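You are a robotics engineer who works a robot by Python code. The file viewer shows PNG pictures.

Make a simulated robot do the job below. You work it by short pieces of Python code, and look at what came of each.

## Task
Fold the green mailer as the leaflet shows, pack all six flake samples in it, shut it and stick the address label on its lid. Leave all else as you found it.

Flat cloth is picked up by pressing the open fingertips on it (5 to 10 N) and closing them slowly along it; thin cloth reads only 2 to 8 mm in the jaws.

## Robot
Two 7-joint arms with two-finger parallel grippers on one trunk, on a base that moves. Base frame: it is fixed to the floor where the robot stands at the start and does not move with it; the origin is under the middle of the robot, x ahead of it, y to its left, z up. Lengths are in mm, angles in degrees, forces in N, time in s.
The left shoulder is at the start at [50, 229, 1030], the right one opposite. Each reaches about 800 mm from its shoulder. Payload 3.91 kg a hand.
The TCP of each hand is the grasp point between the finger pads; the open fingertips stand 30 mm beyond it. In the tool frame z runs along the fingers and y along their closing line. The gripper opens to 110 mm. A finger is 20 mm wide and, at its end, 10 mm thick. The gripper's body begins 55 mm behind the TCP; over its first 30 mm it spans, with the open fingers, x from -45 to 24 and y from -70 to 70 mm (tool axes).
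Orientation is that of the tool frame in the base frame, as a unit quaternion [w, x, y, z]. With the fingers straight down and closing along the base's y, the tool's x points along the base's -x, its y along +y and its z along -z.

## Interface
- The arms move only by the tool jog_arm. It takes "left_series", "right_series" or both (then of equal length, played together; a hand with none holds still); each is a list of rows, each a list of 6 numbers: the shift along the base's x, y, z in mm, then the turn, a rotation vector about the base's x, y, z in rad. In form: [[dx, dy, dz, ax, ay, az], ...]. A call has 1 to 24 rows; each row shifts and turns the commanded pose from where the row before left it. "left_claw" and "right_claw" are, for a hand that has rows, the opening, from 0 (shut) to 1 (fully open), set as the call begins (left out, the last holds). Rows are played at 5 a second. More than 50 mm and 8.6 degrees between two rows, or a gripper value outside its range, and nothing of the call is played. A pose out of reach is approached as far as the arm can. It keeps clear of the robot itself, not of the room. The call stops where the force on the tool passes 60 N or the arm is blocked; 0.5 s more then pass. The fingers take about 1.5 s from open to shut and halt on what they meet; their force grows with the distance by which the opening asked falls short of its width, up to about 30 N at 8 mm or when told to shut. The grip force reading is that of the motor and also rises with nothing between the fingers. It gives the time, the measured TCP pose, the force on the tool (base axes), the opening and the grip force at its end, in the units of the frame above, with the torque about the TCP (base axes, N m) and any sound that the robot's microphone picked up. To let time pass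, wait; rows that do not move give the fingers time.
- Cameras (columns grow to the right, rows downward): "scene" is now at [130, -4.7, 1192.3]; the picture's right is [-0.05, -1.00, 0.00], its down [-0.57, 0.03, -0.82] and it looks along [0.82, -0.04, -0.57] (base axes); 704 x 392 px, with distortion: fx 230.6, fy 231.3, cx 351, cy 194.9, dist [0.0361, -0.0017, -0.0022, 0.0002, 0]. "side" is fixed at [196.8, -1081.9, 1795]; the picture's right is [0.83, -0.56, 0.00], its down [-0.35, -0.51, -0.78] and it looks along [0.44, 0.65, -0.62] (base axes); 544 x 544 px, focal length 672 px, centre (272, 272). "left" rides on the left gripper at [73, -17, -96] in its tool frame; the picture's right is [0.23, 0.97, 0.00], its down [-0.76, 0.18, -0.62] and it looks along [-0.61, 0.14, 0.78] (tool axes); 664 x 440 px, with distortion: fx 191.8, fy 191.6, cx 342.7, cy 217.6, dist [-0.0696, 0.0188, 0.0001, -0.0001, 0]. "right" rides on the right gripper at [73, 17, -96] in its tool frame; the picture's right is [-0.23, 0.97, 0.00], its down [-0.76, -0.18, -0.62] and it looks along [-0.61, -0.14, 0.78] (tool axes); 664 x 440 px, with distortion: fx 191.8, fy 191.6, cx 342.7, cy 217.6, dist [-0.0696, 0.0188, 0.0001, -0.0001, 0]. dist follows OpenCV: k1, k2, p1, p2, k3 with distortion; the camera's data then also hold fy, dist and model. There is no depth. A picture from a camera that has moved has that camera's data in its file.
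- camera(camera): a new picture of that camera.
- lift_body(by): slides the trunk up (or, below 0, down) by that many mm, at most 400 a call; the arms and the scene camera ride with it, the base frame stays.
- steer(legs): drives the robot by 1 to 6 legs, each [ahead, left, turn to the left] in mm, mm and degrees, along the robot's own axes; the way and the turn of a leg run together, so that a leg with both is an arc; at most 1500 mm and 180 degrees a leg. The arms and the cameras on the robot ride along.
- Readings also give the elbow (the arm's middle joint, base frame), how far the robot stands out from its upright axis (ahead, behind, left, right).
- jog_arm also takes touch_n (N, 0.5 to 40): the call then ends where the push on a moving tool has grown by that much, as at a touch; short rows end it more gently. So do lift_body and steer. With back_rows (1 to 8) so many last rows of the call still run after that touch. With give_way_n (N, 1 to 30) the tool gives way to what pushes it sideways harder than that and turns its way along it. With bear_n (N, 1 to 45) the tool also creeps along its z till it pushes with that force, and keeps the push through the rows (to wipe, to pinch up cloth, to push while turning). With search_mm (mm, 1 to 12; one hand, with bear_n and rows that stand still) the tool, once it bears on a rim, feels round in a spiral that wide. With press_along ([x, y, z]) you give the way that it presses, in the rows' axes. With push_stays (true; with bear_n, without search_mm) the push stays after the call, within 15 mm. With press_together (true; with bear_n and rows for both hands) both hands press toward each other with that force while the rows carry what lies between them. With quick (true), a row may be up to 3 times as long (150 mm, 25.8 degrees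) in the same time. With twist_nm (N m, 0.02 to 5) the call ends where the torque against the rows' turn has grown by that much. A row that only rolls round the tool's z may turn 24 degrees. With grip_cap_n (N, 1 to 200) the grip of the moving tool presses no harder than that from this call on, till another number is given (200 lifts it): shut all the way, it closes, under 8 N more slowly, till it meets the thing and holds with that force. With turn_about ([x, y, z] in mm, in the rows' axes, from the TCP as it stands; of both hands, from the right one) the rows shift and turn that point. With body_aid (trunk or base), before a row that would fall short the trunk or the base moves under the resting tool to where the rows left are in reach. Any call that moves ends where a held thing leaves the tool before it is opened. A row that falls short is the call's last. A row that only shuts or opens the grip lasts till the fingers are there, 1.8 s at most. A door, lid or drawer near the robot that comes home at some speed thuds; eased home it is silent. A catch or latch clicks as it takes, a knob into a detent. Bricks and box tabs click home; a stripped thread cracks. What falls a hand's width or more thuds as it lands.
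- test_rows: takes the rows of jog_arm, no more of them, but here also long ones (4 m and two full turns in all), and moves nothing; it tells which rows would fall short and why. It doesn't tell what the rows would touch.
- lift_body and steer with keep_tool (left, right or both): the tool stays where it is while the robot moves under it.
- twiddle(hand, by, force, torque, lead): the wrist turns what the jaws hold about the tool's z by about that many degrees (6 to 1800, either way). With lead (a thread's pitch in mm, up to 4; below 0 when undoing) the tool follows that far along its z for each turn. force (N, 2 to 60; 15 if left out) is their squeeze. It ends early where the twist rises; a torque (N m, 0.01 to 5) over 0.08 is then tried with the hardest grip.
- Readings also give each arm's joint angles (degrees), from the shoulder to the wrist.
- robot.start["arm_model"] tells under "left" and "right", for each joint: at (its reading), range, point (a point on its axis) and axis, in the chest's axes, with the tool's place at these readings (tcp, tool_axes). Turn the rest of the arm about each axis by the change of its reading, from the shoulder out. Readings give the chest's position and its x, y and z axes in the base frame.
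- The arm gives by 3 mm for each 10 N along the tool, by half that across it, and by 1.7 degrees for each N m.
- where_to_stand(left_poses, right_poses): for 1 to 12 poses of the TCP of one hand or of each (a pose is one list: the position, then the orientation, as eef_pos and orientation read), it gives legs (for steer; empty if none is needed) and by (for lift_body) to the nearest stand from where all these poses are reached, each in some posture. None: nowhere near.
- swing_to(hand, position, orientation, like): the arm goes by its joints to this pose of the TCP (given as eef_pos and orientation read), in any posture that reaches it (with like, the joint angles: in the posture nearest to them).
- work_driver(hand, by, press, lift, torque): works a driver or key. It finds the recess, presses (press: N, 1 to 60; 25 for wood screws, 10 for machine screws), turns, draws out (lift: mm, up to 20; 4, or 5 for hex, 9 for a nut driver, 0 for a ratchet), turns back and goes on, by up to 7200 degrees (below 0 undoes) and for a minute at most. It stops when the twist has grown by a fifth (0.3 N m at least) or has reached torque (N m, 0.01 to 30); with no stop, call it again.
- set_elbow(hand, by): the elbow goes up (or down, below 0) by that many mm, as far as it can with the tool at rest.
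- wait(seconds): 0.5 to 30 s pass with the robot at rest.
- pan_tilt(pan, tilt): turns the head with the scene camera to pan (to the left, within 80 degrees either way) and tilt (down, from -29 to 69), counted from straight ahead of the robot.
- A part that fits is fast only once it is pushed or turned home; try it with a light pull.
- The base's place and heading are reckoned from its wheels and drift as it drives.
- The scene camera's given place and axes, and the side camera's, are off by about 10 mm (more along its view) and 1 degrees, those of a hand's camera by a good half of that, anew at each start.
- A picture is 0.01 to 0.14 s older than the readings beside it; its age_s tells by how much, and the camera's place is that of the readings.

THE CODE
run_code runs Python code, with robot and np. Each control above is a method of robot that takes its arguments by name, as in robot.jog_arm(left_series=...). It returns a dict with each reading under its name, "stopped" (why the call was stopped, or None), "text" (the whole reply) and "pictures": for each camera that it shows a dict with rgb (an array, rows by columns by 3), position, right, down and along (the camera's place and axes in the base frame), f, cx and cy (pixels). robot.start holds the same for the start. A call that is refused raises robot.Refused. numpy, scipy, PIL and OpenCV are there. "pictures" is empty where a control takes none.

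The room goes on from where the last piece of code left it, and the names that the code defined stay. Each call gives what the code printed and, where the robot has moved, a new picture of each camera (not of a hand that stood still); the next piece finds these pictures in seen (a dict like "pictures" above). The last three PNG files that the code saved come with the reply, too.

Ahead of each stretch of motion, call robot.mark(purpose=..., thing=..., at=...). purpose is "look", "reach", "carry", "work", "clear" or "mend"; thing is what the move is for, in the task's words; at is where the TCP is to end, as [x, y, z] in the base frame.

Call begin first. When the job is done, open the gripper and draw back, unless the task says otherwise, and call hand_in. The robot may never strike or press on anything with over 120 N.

Request:
begin()

```text
The code runs in /workdir/runs/start0.
t: 0.0
left_eef_pos: [516.7, 268.8, 997.8]
left_orientation: [0.0, -0.002, 1.0, 0.0]
left_force: [0.4, 0.6, -0.6]
left_torque: [-0.01, 0.01, 0.02]
left_gripper_width: 109.8
left_grasp_force: 0.0
left_joint angles: [105.0, 43.5, -84.2, 79.4, -81.9, 107.7, -142.1]
left_elbow: [279.6, 428.0, 1094.0]
right_eef_pos: [335.3, -104.8, 1078.6]
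right_orientation: [0.0, 0.0, 1.0, 0.001]
right_force: [1.3, -0.1, 0.8]
right_torque: [0.03, 0.02, 0.02]
right_gripper_width: 110.1
right_grasp_force: 0.0
right_joint angles: [122.7, 33.7, -81.5, 107.6, -54.9, 105.4, -99.2]
right_elbow: [276.6, -384.4, 1176.5]
trunk travel left (down, up): [-250.0, 253.0]
robot x, y, heading: [0.4, 1.3, 0.0]
stands out: [565.0, 295.0, 492.0, 446.0]
chest position: [0.2, -0.7, 1030.7]
chest axes: [[1.0, 0.0, 0.0], [0.0, 1.0, 0.0], [0.0, 0.0, 1.0]]
head pan, tilt: [-2.7, 34.5]
at 0 s; pictures: scene, right, left, side
```

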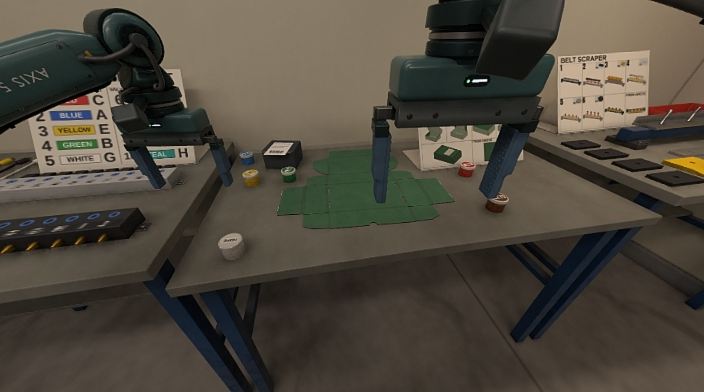

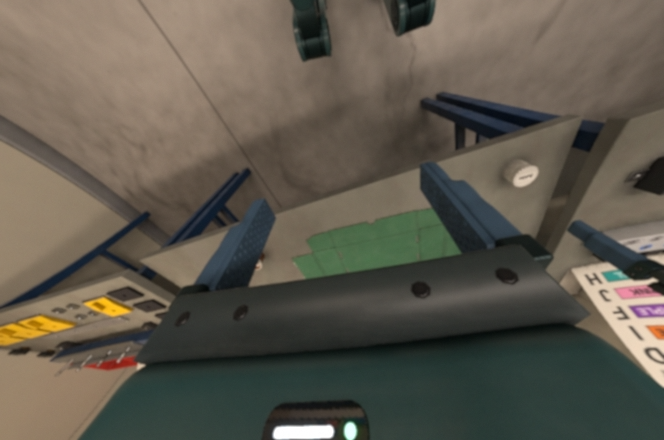

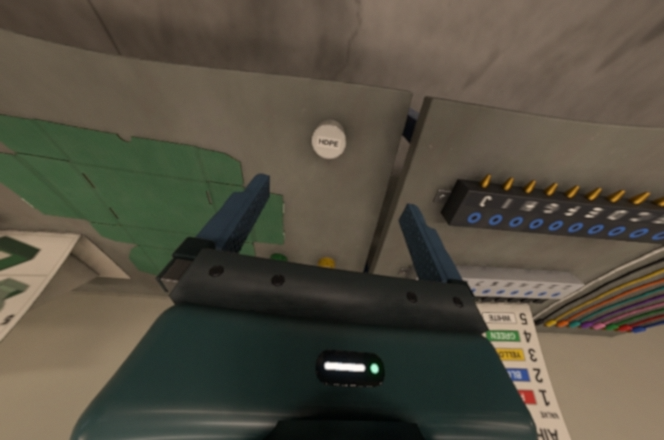

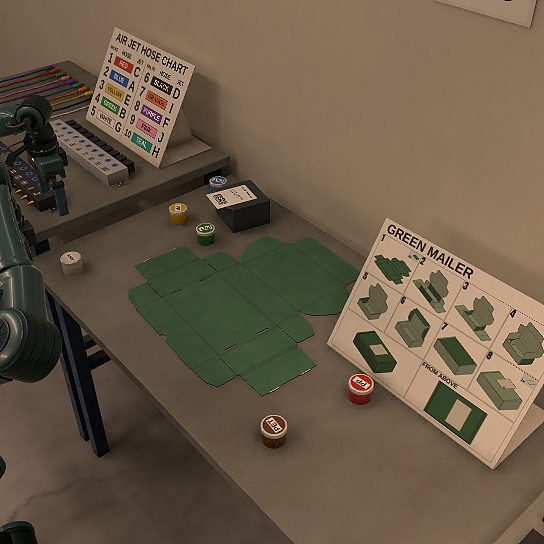

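```python
from PIL import Image
import cv2
print(robot.start.keys())
P=robot.start['pictures']
for k,v in P.items():
    print(k,{a:(b if a!='rgb' else b.shape) for a,b in v.items()})
def crop(img,box,s,name):
    im=Image.fromarray(img).crop(box); im=im.resize((int(im.width*s),int(im.height*s)),Image.LANCZOS); im.save(name)
crop(P['side']['rgb'],(320,205,544,480),5,'a.png')
crop(P['side']['rgb'],(50,160,400,460),4,'b.png')
crop(P['scene']['rgb'],(200,110,540,280),4,'c.png')
print(robot.start['arm_model'])
print([m for m in dir(robot) if not m.startswith('_')])
```

```text
dict_keys(['stopped', 'text', 't', 'left_eef_pos', 'left_orientation', 'left_force', 'left_torque', 'left_gripper_width', 'left_grasp_force', 'left_joint angles', 'left_elbow', 'right_eef_pos', 'right_orientation', 'right_force', 'right_torque', 'right_gripper_width', 'right_grasp_force', 'right_joint angles', 'right_elbow', 'trunk travel left (down, up)', 'robot x, y, heading', 'stands out', 'chest position', 'chest axes', 'head pan, tilt', 'pictures', 'arm_model'])
scene {'position': array([ 130. ,   -4.7, 1192.3]), 'right': array([-0.0468, -0.9989,  0.    ]), 'down': array([-0.5663,  0.0265, -0.8238]), 'along': array([ 0.8229, -0.0386, -0.5669]), 'f': 230.6, 'cx': 351.0, 'cy': 194.9, 'fy': 231.3, 'dist': array([ 0.0361, -0.0017, -0.0022,  0.0002,  0.    ]), 'model': 'radial', 'age_s': 0.05, 'rgb': (392, 704, 3)}
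right {'position': array([ 265.1,  -88.3, 1173.5]), 'right': array([2.283e-01, 9.736e-01, 9.000e-04]), 'down': array([ 0.7616, -0.1792,  0.6228]), 'along': array([ 0.6065, -0.1414, -0.7824]), 'f': 191.8, 'cx': 342.7, 'cy': 217.6, 'fy': 191.6, 'dist': array([-0.0696,  0.0188,  0.0001, -0.0001,  0.    ]), 'model': 'radial', 'age_s': 0.026, 'rgb': (440, 664, 3)}
left {'position': array([ 444.2,  251.9, 1094. ]), 'right': array([-2.286e-01,  9.736e-01, -4.000e-04]), 'down': array([0.7616, 0.179 , 0.6228]), 'along': array([ 0.6064,  0.1421, -0.7824]), 'f': 191.8, 'cx': 342.7, 'cy': 217.6, 'fy': 191.6, 'dist': array([-0.0696,  0.0188,  0.0001, -0.0001,  0.    ]), 'model': 'radial', 'age_s': 0.043, 'rgb': (440, 664, 3)}
side {'position': array([  196.8, -1081.9,  1795. ]), 'right': array([ 0.8271, -0.562 ,  0.    ]), 'down': array([-0.3491, -0.5138, -0.7837]), 'along': array([ 0.4404,  0.6482, -0.6212]), 'f': 672.4, 'cx': 272.0, 'cy': 272.0, 'age_s': 0.055, 'rgb': (544, 544, 3)}
{'left': {'at': [104.99, 43.5, -84.16, 79.44, -81.89, 107.75, -142.13], 'range': [[-66.0, 170.0], [-23.0, 147.0], [-147.0, 147.0], [2.0, 144.0], [-164.0, 164.0], [-115.0, 115.0], [-172.0, 172.0]], 'point': [[50.0, 164.6, 0.0], [50.0, 229.0, 0.0], [115.2, 293.0, 17.5], [279.9, 427.9, 63.7], [363.6, 388.1, 95.7], [517.2, 269.1, 157.9], [517.2, 269.1, 102.9]], 'axis': [[0.0, -1.0, 0.0], [-0.2587, 0.0, 0.966], [-0.7007, -0.6883, -0.1877], [0.325, -0.0738, -0.9428], [-0.7527, 0.5833, -0.3051], [0.6126, 0.7904, -0.0003], [-0.0001, 0.0005, 1.0]], 'slides': [False, False, False, False, False, False, False], 'tcp': [517.2, 269.0, -32.1], 'tool_axes': [[-1.0, -0.0016, -0.0001], [-0.0016, 1.0, -0.0005], [0.0001, -0.0005, -1.0]]}, 'right': {'at': [122.67, 33.74, -81.51, 107.55, -54.86, 105.41, -99.18], 'range': [[-66.0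, 170.0], [-23.0, 147.0], [-147.0, 147.0], [2.0, 144.0], [-164.0, 164.0], [-115.0, 115.0], [-172.0, 172.0]], 'point': [[50.0, -164.6, 0.0], [50.0, -229.0, 0.0], [115.1, -280.7, 41.7], [274.7, -384.7, 147.6], [305.1, -299.0, 184.2], [336.5, -104.9, 238.4], [336.5, -104.9, 183.4]], 'axis': [[0.0, -1.0, 0.0], [0.5398, 0.0, -0.8418], [0.7, -0.5554, 0.4488], [-0.6029, -0.1228, 0.7883], [0.1539, 0.9517, 0.2659], [-0.9872, 0.1596, 0.0], [0.0, 0.0002, -1.0]], 'slides': [False, False, False, False, False, False, False], 'tcp': [336.5, -104.8, 48.4], 'tool_axes': [[-1.0, 0.0001, 0.0], [0.0001, 1.0, 0.0002], [0.0, 0.0002, -1.0]]}}
['Refused', 'start']
at 0 s; pictures: a.png, b.png, c.png
```

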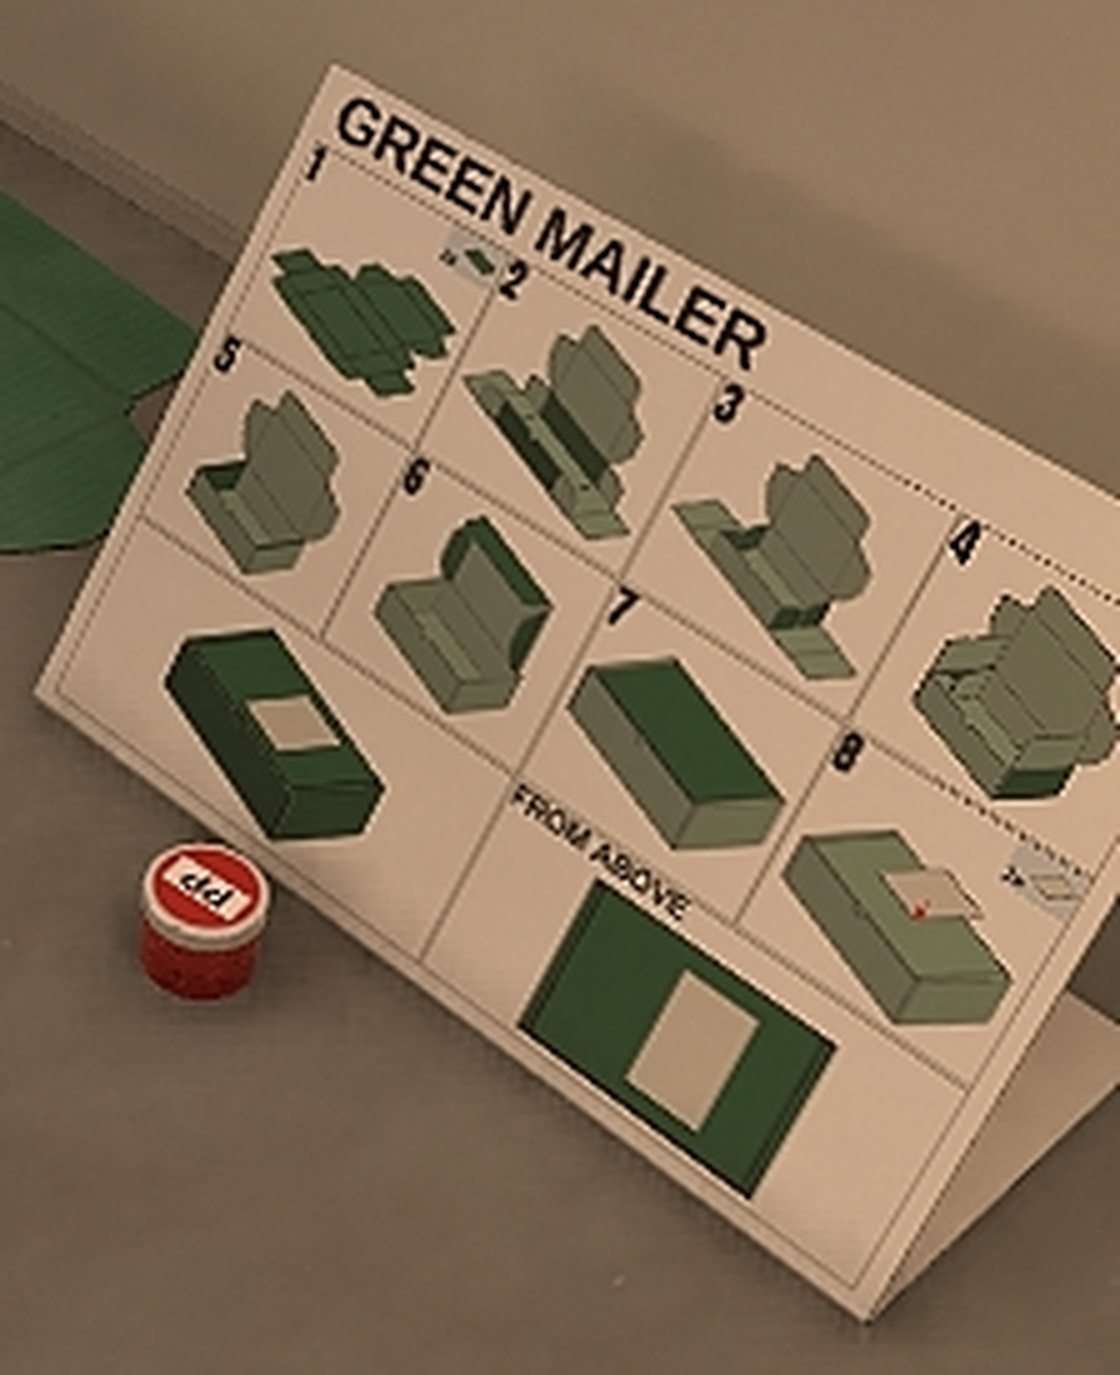

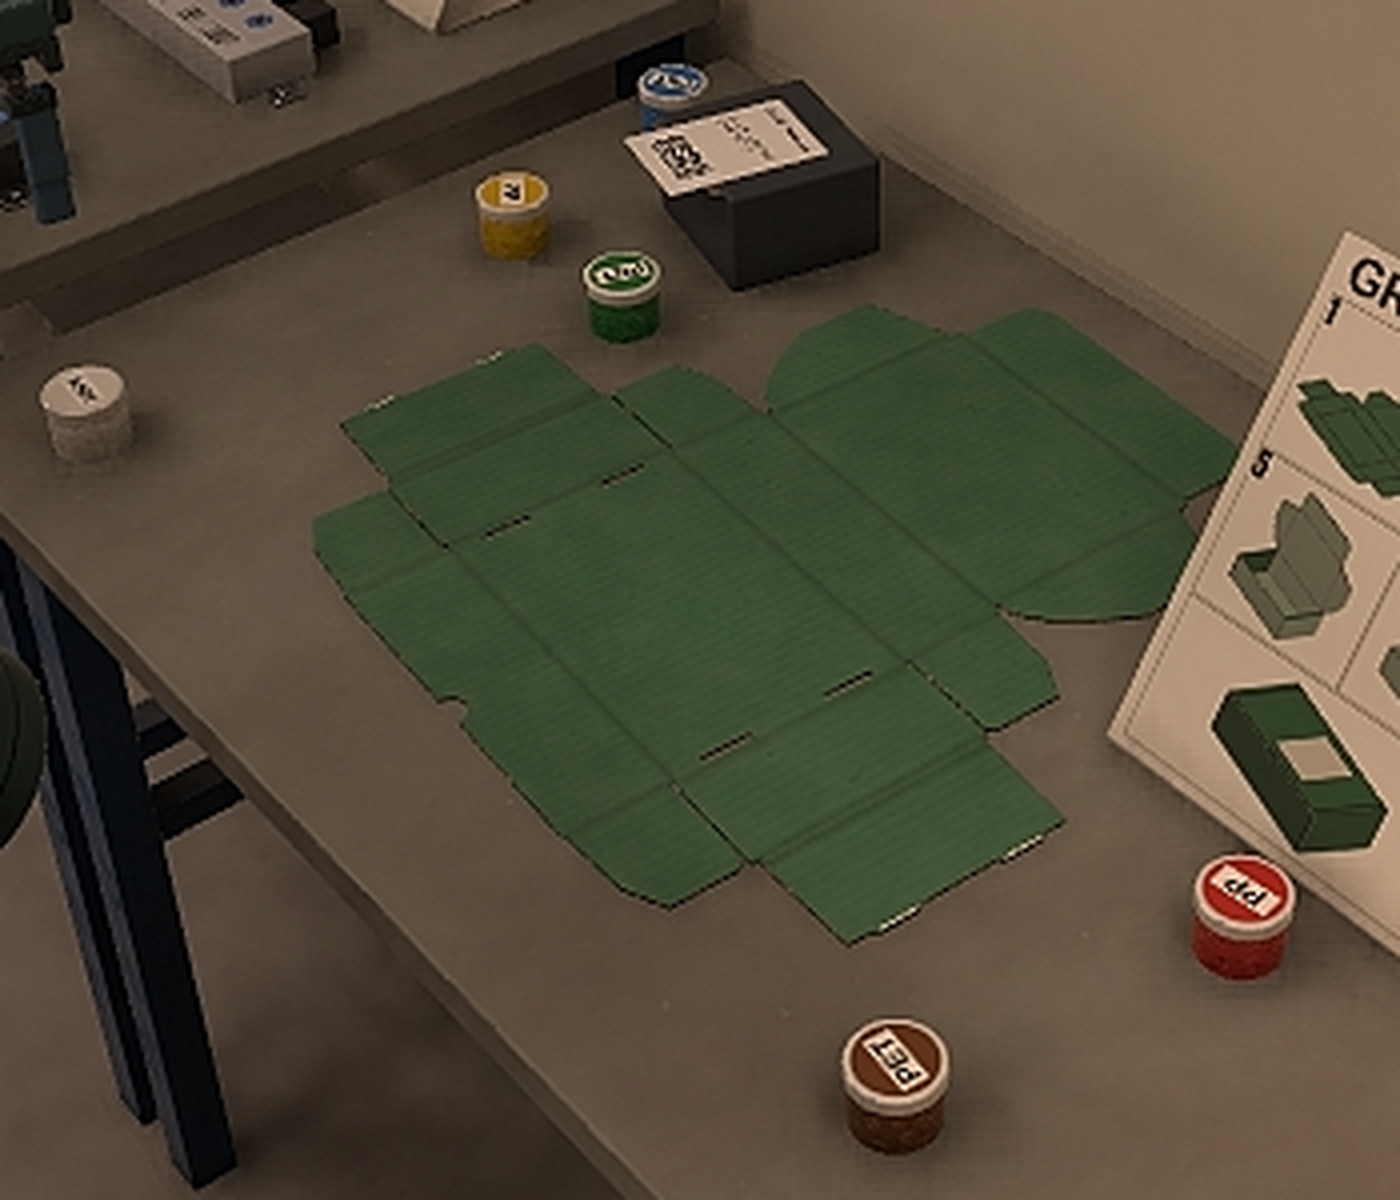

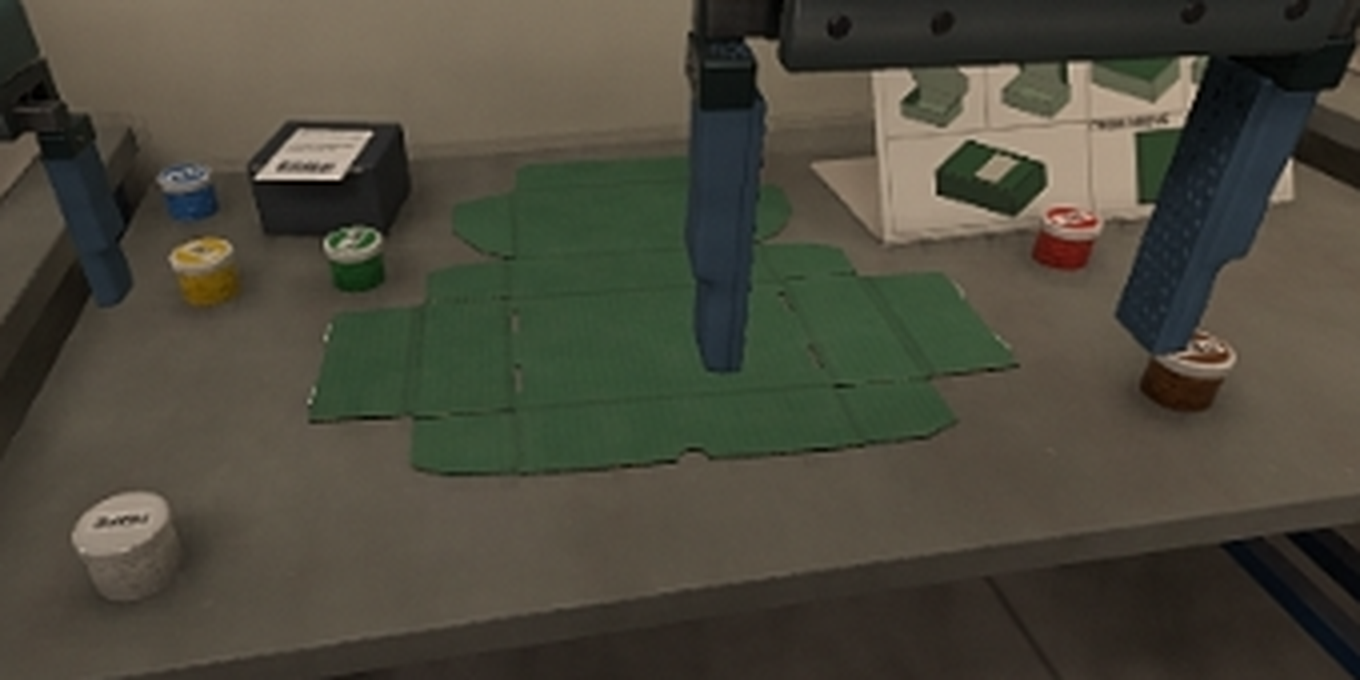

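```python
def shot(cam,n=1):
    ps=[robot.camera(camera=cam)['pictures'][cam] for _ in range(n)]
    p=dict(ps[-1]); p['rgb']=np.mean([q['rgb'].astype(float) for q in ps],0).round().astype(np.uint8); return p
S0={c:shot(c,8) for c in ['side','scene','left','right']}
img=S0['side']['rgb']
src=np.float32([[320+333/5,205+65/5],[0,0],[320+868/5,205+1322/5],[320+35/5,205+692/5]])
# top right from line intersection
def inter(a,b,c,d):
    l1=np.cross([*a,1],[*b,1]); l2=np.cross([*c,1],[*d,1]); x=np.cross(l1,l2); return x[:2]/x[2]
tr=inter((333,65),(1120,492),(868,1322),(1120,880))
src[1]=[320+tr[0]/5,205+tr[1]/5]; src-=0.4
print(src)
H=cv2.getPerspectiveTransform(src,np.float32([[0,0],[1500,0],[1500,1300],[0,1300]]))
w=cv2.warpPerspective(img,H,(1500,1300),flags=cv2.INTER_LANCZOS4)
w=np.clip(w*1.35,0,255).astype(np.uint8)
Image.fromarray(w).save('a.png')
```

```text
[[386.2     217.6    ]
 [577.39    321.33334]
 [493.2     469.     ]
 [326.6     343.     ]]
at 0 s; pictures: a.png
```

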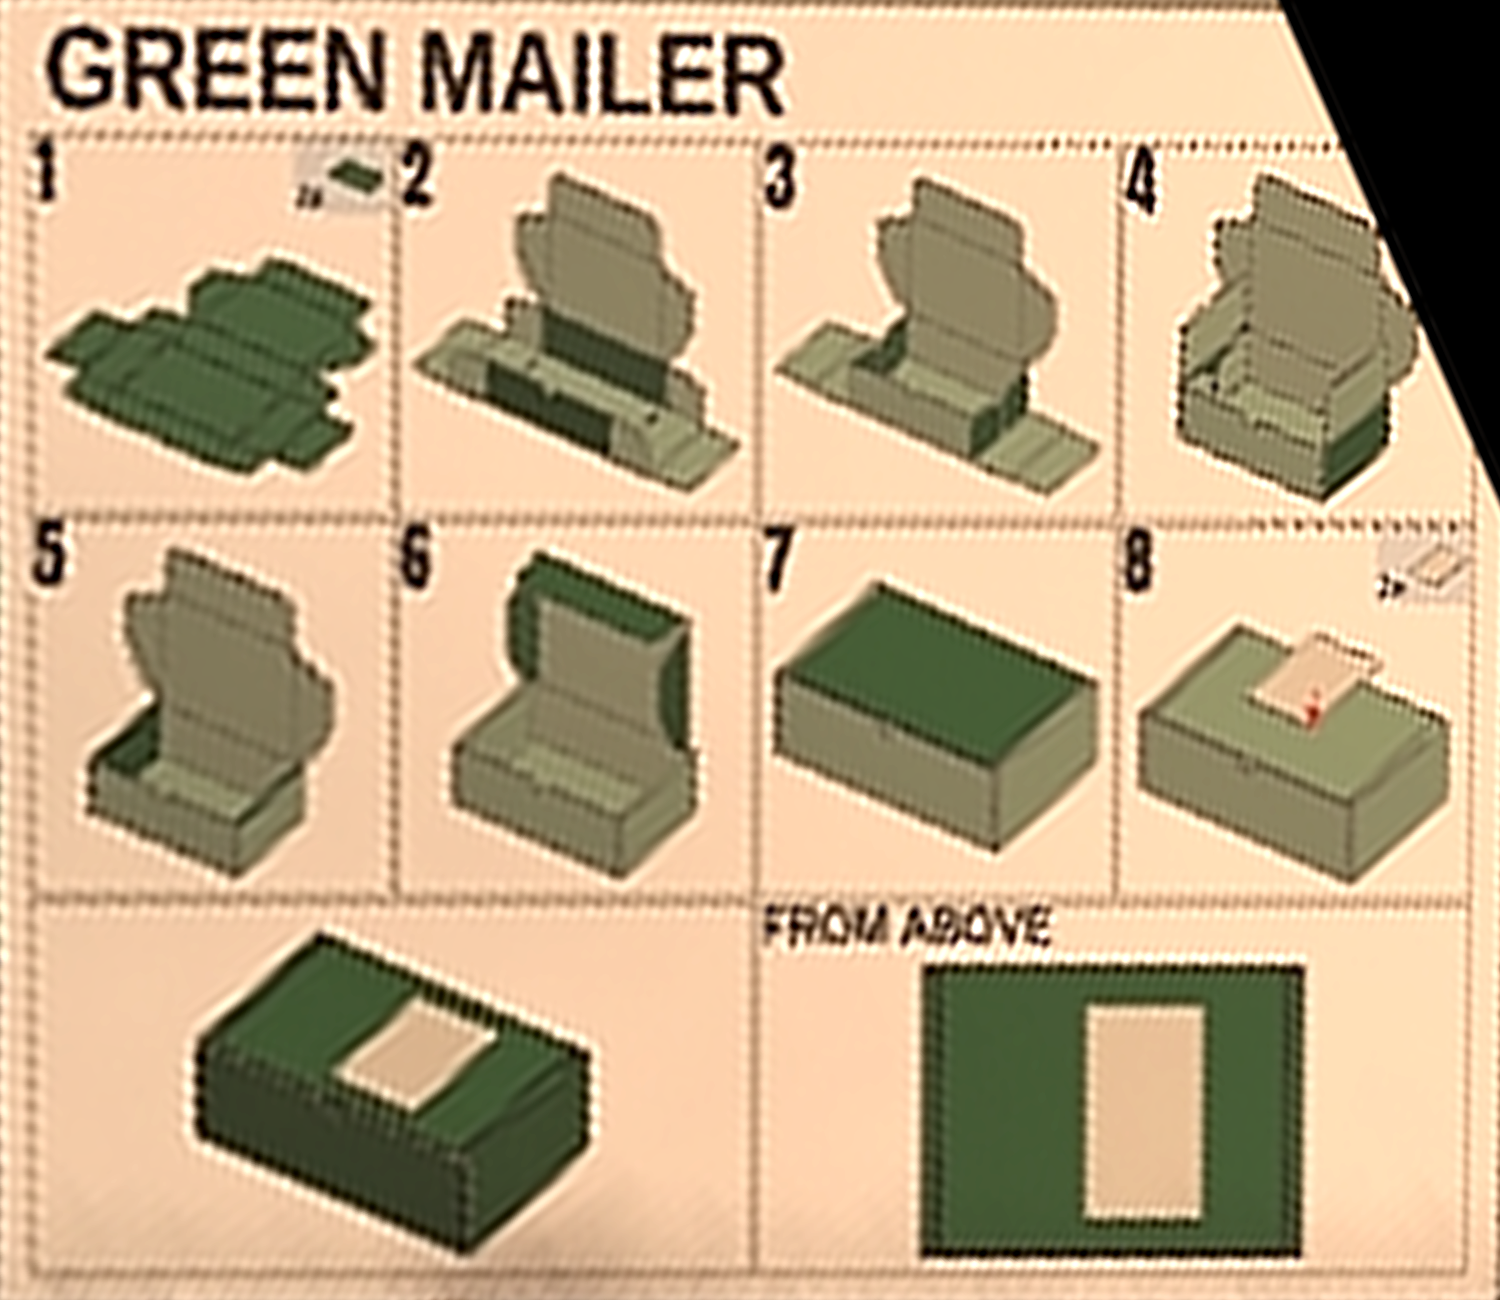

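```python
def K(p): return np.array([[p['f'],0,p['cx']],[0,p.get('fy',p['f']),p['cy']],[0,0,1.]])
def D(p): return np.array(p.get('dist',np.zeros(5)),float)
def Rm(p): return np.array([p['right'],p['down'],p['along']],float)
def ray(p,uv):
    n=cv2.undistortPointsIter(np.array([[uv]],float),K(p),D(p),None,None,(3,100,1e-9))[0,0]
    d=Rm(p).T@np.array([n[0],n[1],1.]); return d/np.linalg.norm(d)
def proj(p,X):
    X=np.atleast_2d(np.array(X,float)); c=(X-p['position'])@Rm(p).T
    return cv2.projectPoints(c,np.zeros(3),np.zeros(3),K(p),D(p))[0][:,0]
def onz(p,uv,z):
    d=ray(p,uv); return p['position']+d*(z-p['position'][2])/d[2]
def tri(*obs):
    A=np.zeros((3,3));b=np.zeros(3)
    for p,uv in obs:
        d=ray(p,uv);M=np.eye(3)-np.outer(d,d);A+=M;b+=M@p['position']
    X=np.linalg.solve(A,b)
    return X,[round(float(np.linalg.norm(np.cross(ray(p,uv),X-p['position']))),1) for p,uv in obs]
np.set_printoptions(precision=1,suppress=True)
sd=lambda x,y:(50+x/4-0.5,160+y/4-0.5)
sc=lambda x,y:(200+x/4-0.5,110+y/4-0.5)
prs={'Lfront':(sd(341,425),sc(308,421)),'Lback':(sd(540,344),sc(333,312)),'Rfront':(sd(849,944),sc(1018,365)),'Rback':(sd(1066,821),sc(946,273)),
'notch':(sd(458,700),sc(692,450)),'white':(sd(85,390),sc(122,522)),'yellow':(sd(512,190),sc(201,253)),'green':(sd(621,272),sc(354,240)),'red':(sd(1244,888),sc(1069,217)),'blue':(sd(672,80),sc(186,177)),
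'lab1':(sd(624,141),sc(254,180)),'lab2':(sd(667,196),sc(342,180)),'lab3':(sd(829,152),sc(374,131)),'lab4':(sd(779,99),sc(299,129))}
for k,(a,b) in prs.items(): print(k,*tri((S0['side'],a),(S0['scene'],b)))
```

```text
Lfront [648.7 183.9 778.1] [4.1, 4.1]
Lback [792.7 194.2 775.9] [2.8, 2.8]
Rfront [ 677.3 -338.8  783.9] [0.1, 0.1]
Rback [ 815.  -333.   783.7] [0.7, 0.7]
notch [593.4 -82.3 787.4] [3.1, 3.1]
white [518.1 251.6 816.6] [5.4, 5.4]
yellow [837.1 308.2 812.3] [5.6, 5.6]
green [848.  181.5 815.4] [4.6, 4.6]
red [ 839.2 -442.2  820.1] [1.3, 1.3]
blue [999.8 373.7 809.5] [6.7, 6.7]
lab1 [905.8 274.3 845.6] [4.2, 4.2]
lab2 [891.5 193.7 850.9] [4.2, 4.2]
lab3 [1009.   184.4  848.2] [3.5, 3.5]
lab4 [1017.7  259.1  848. ] [3.9, 3.9]
at 0 s; pictures: none, as the robot has not moved
```

```python
from PIL import ImageDraw
def topview(p,z,xr=(480,1180),yr=(-520,420),s=1.6,name=None,gain=1.5,grid=50):
    xs=np.arange(xr[1],xr[0],-1/s); ys=np.arange(yr[1],yr[0],-1/s)
    Y,X=np.meshgrid(ys,xs); pts=np.stack([X.ravel(),Y.ravel(),np.full(X.size,z)],1)
    uv=fproj(p,pts).reshape(X.shape+(2,)).astype(np.float32)
    w=cv2.remap(p['rgb'],uv[...,0],uv[...,1],cv2.INTER_CUBIC)
    w=np.clip(w*gain,0,255).astype(np.uint8)
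    im=Image.fromarray(w); d=ImageDraw.Draw(im)
    if grid:
      for x in range(int(np.ceil(xr[0]/grid))*grid,int(xr[1]),grid):
        d.line([(0,(xr[1]-x)*s),(12,(xr[1]-x)*s)],fill='yellow'); d.text((14,(xr[1]-x)*s-5),str(x),fill='yellow')
      for y in range(int(np.ceil(yr[0]/grid))*grid,int(yr[1]),grid):
        d.line([((yr[1]-y)*s,0),((yr[1]-y)*s,12)],fill='yellow'); d.text(((yr[1]-y)*s-10,14),str(y),fill='yellow')
    if name: im.save(name)
    return im
def fproj(p,X):
    c=(np.atleast_2d(X)-p['position'])@Rm(p).T
    z=np.maximum(c[:,2],1e-3); x=c[:,0]/z;y=c[:,1]/z; k1,k2,p1,p2,k3=D(p); r=x*x+y*y
    f=1+k1*r+k2*r*r+k3*r**3
    xd=x*f+2*p1*x*y+p2*(r+2*x*x); yd=y*f+p1*(r+2*y*y)+2*p2*x*y
    return np.stack([p['f']*xd+p['cx'],p.get('fy',p['f'])*yd+p['cy']],1)
topview(S0['side'],782,name='a.png',gain=1.9);topview(S0['scene'],782,name='b.png',gain=1.7);topview(S0['left'],782,name='c.png')
```

```text
at 0 s; pictures: a.png, b.png, c.png
```

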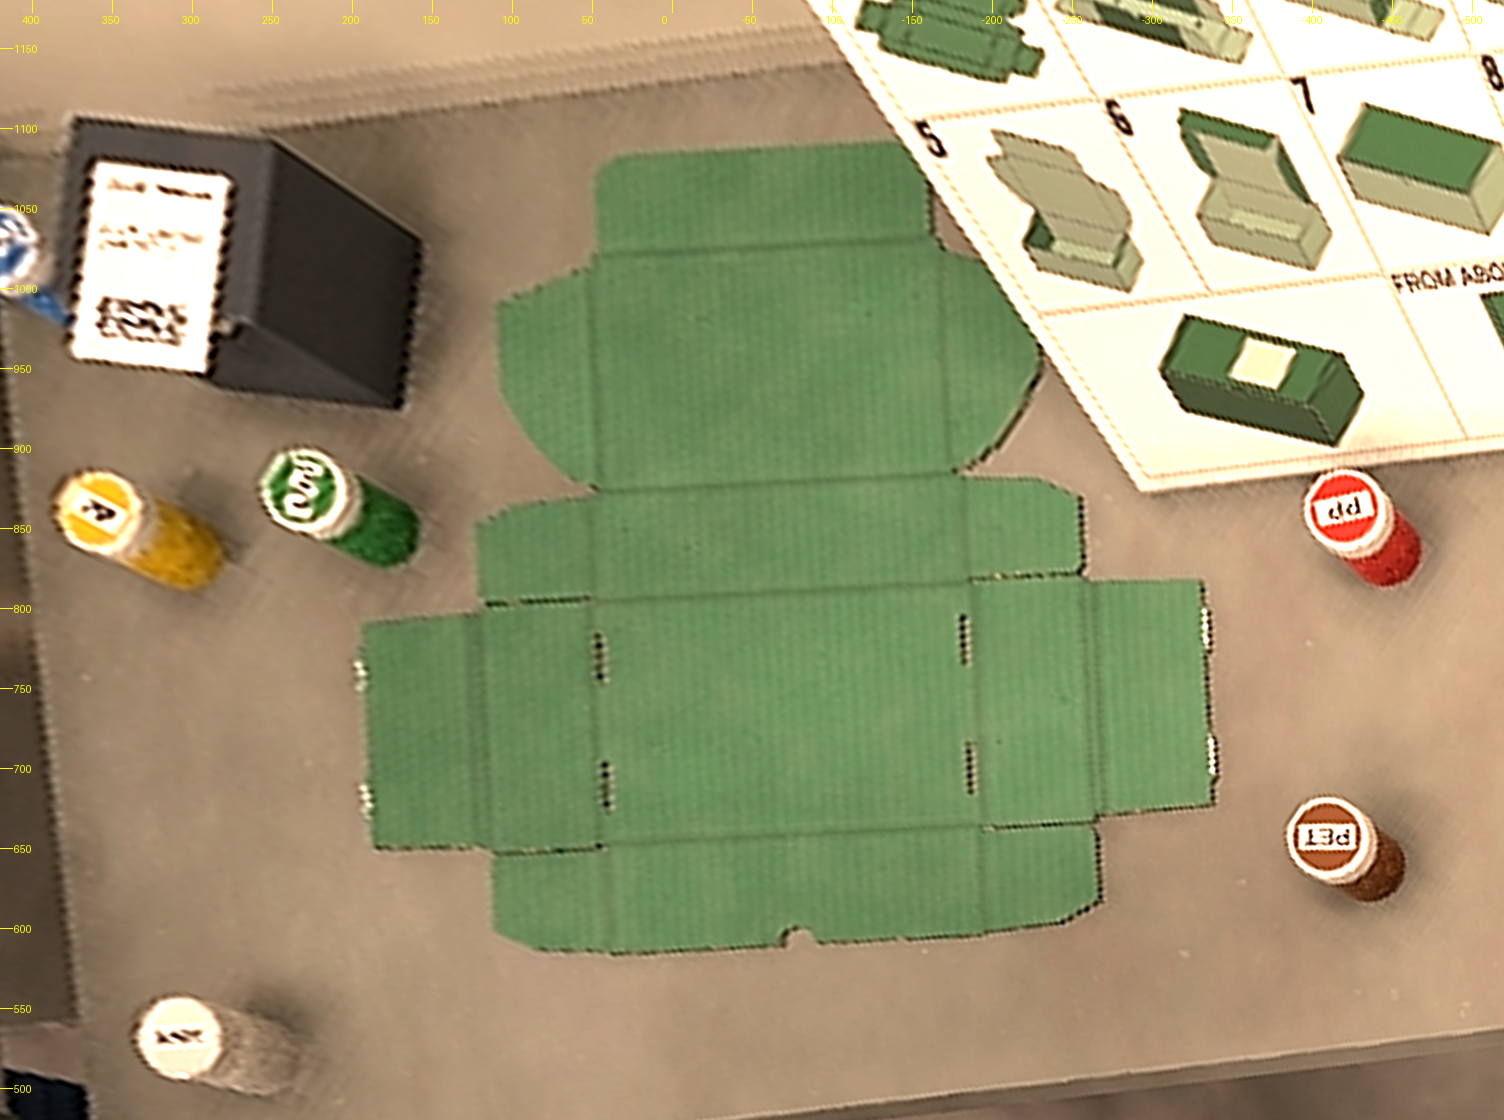

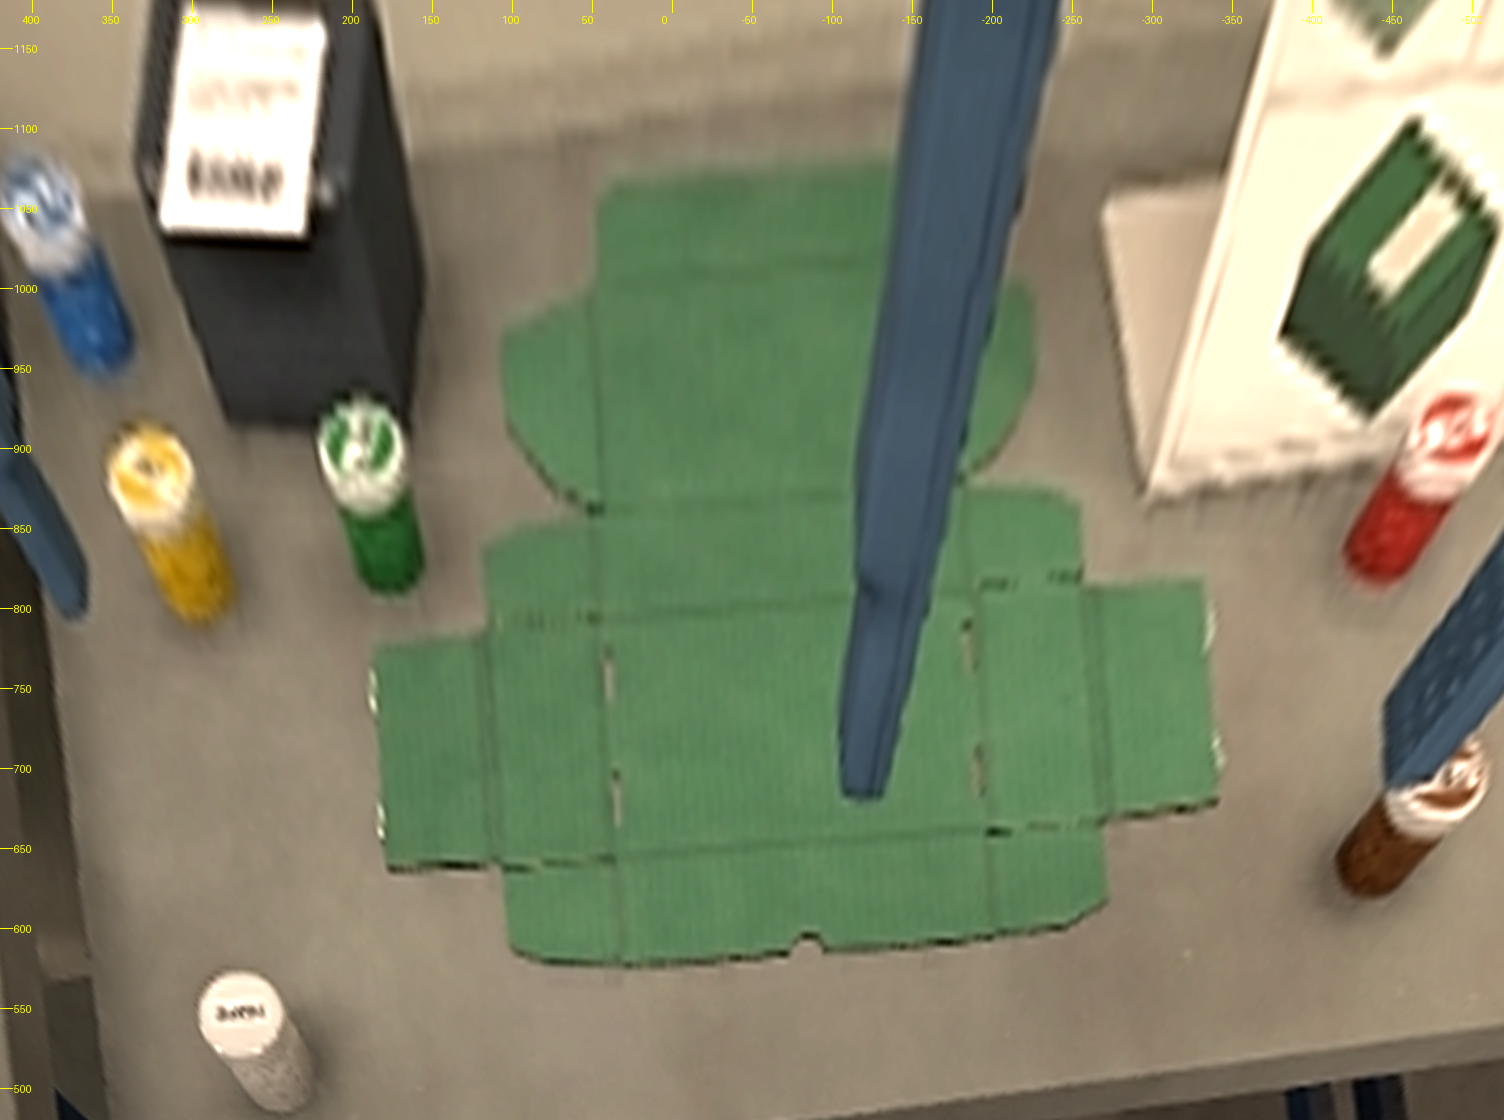

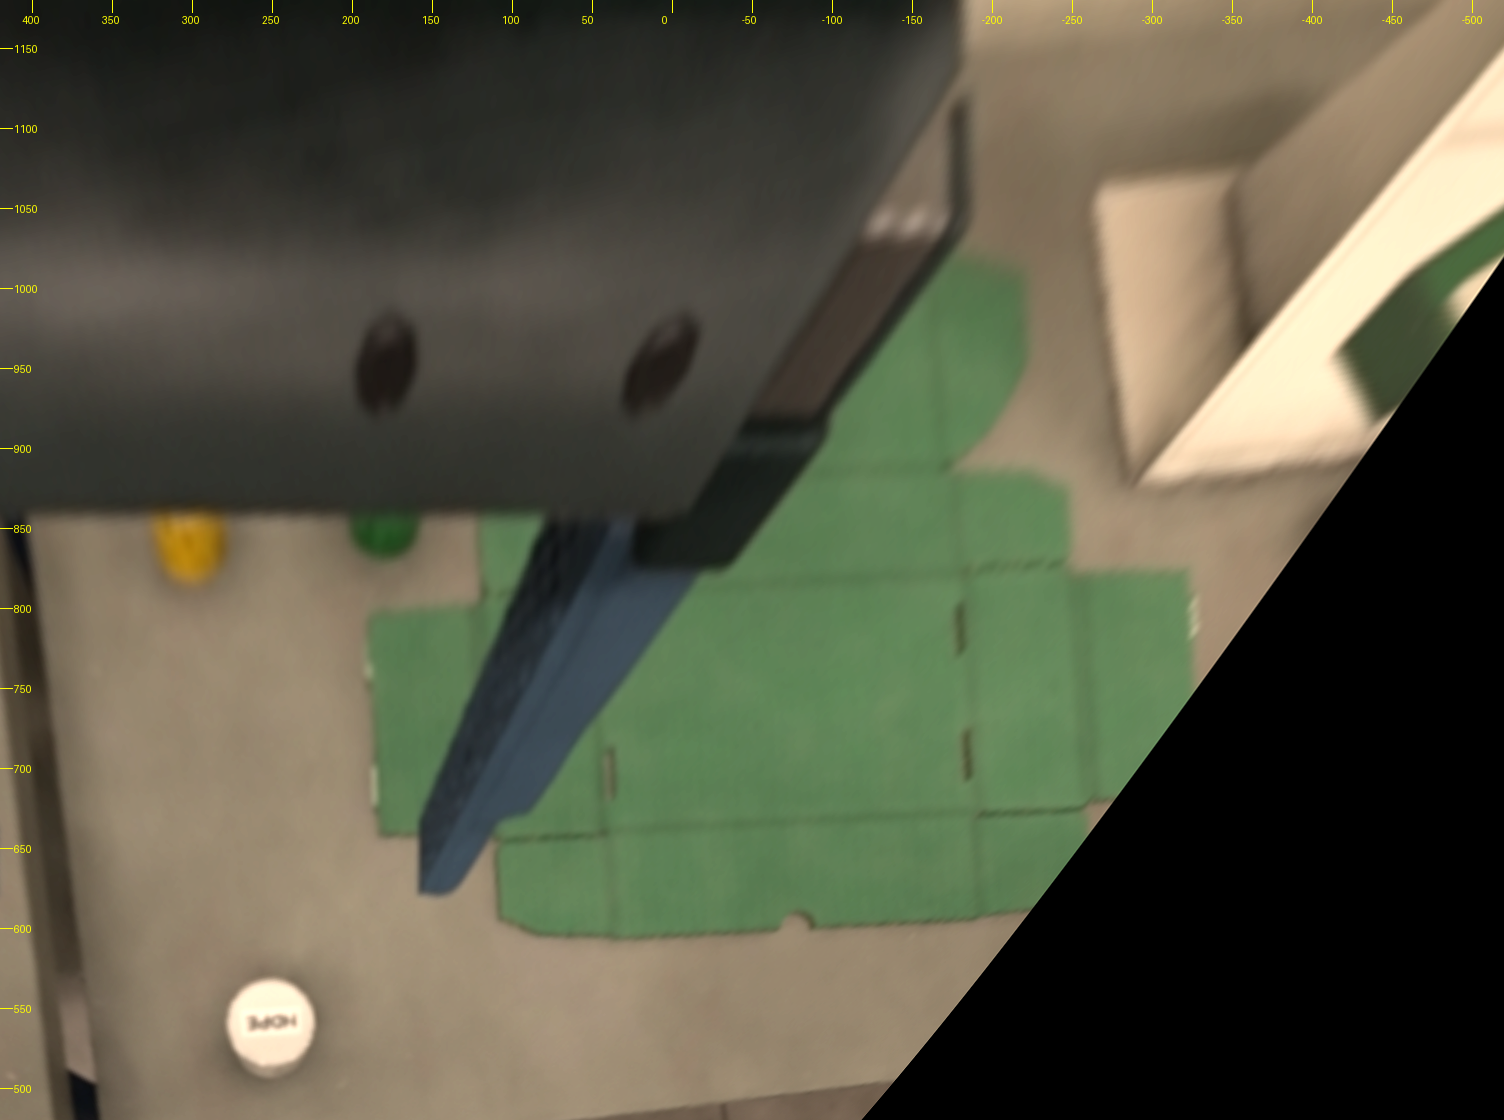

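```python
def zoom(p,box,s,name,gain=1.6,grid=10):
    a=np.clip(p['rgb'].astype(float)*gain,0,255).astype(np.uint8)
    im=Image.fromarray(a).crop(box); im=im.resize((int(im.width*s),int(im.height*s)),Image.BICUBIC); d=ImageDraw.Draw(im)
    if grid:
      for x in range(int(np.ceil(box[0]/grid))*grid,box[2],grid):
        X=(x+.5-box[0])*s; d.line([(X,0),(X,8)],fill='yellow'); d.text((X-8,10),str(x),fill='yellow')
      for y in range(int(np.ceil(box[1]/grid))*grid,box[3],grid):
        Y=(y+.5-box[1])*s; d.line([(0,Y),(8,Y)],fill='yellow'); d.text((10,Y-5),str(y),fill='yellow')
    if name: im.save(name)
    return im
zoom(S0['side'],(120,225,370,405),6,'a.png',2.0)
zoom(S0['scene'],(265,140,465,235),8,'b.png',1.8)
zoom(S0['left'],(0,105,300,300),5,'c.png',1.6)
print(onz(S0['right'],(312,50),40),onz(S0['right'],(412,25),40))
```

```text
[ 155.8 -205.8   40. ] [171.7 243.7  40. ]
at 0 s; pictures: a.png, b.png, c.png
```

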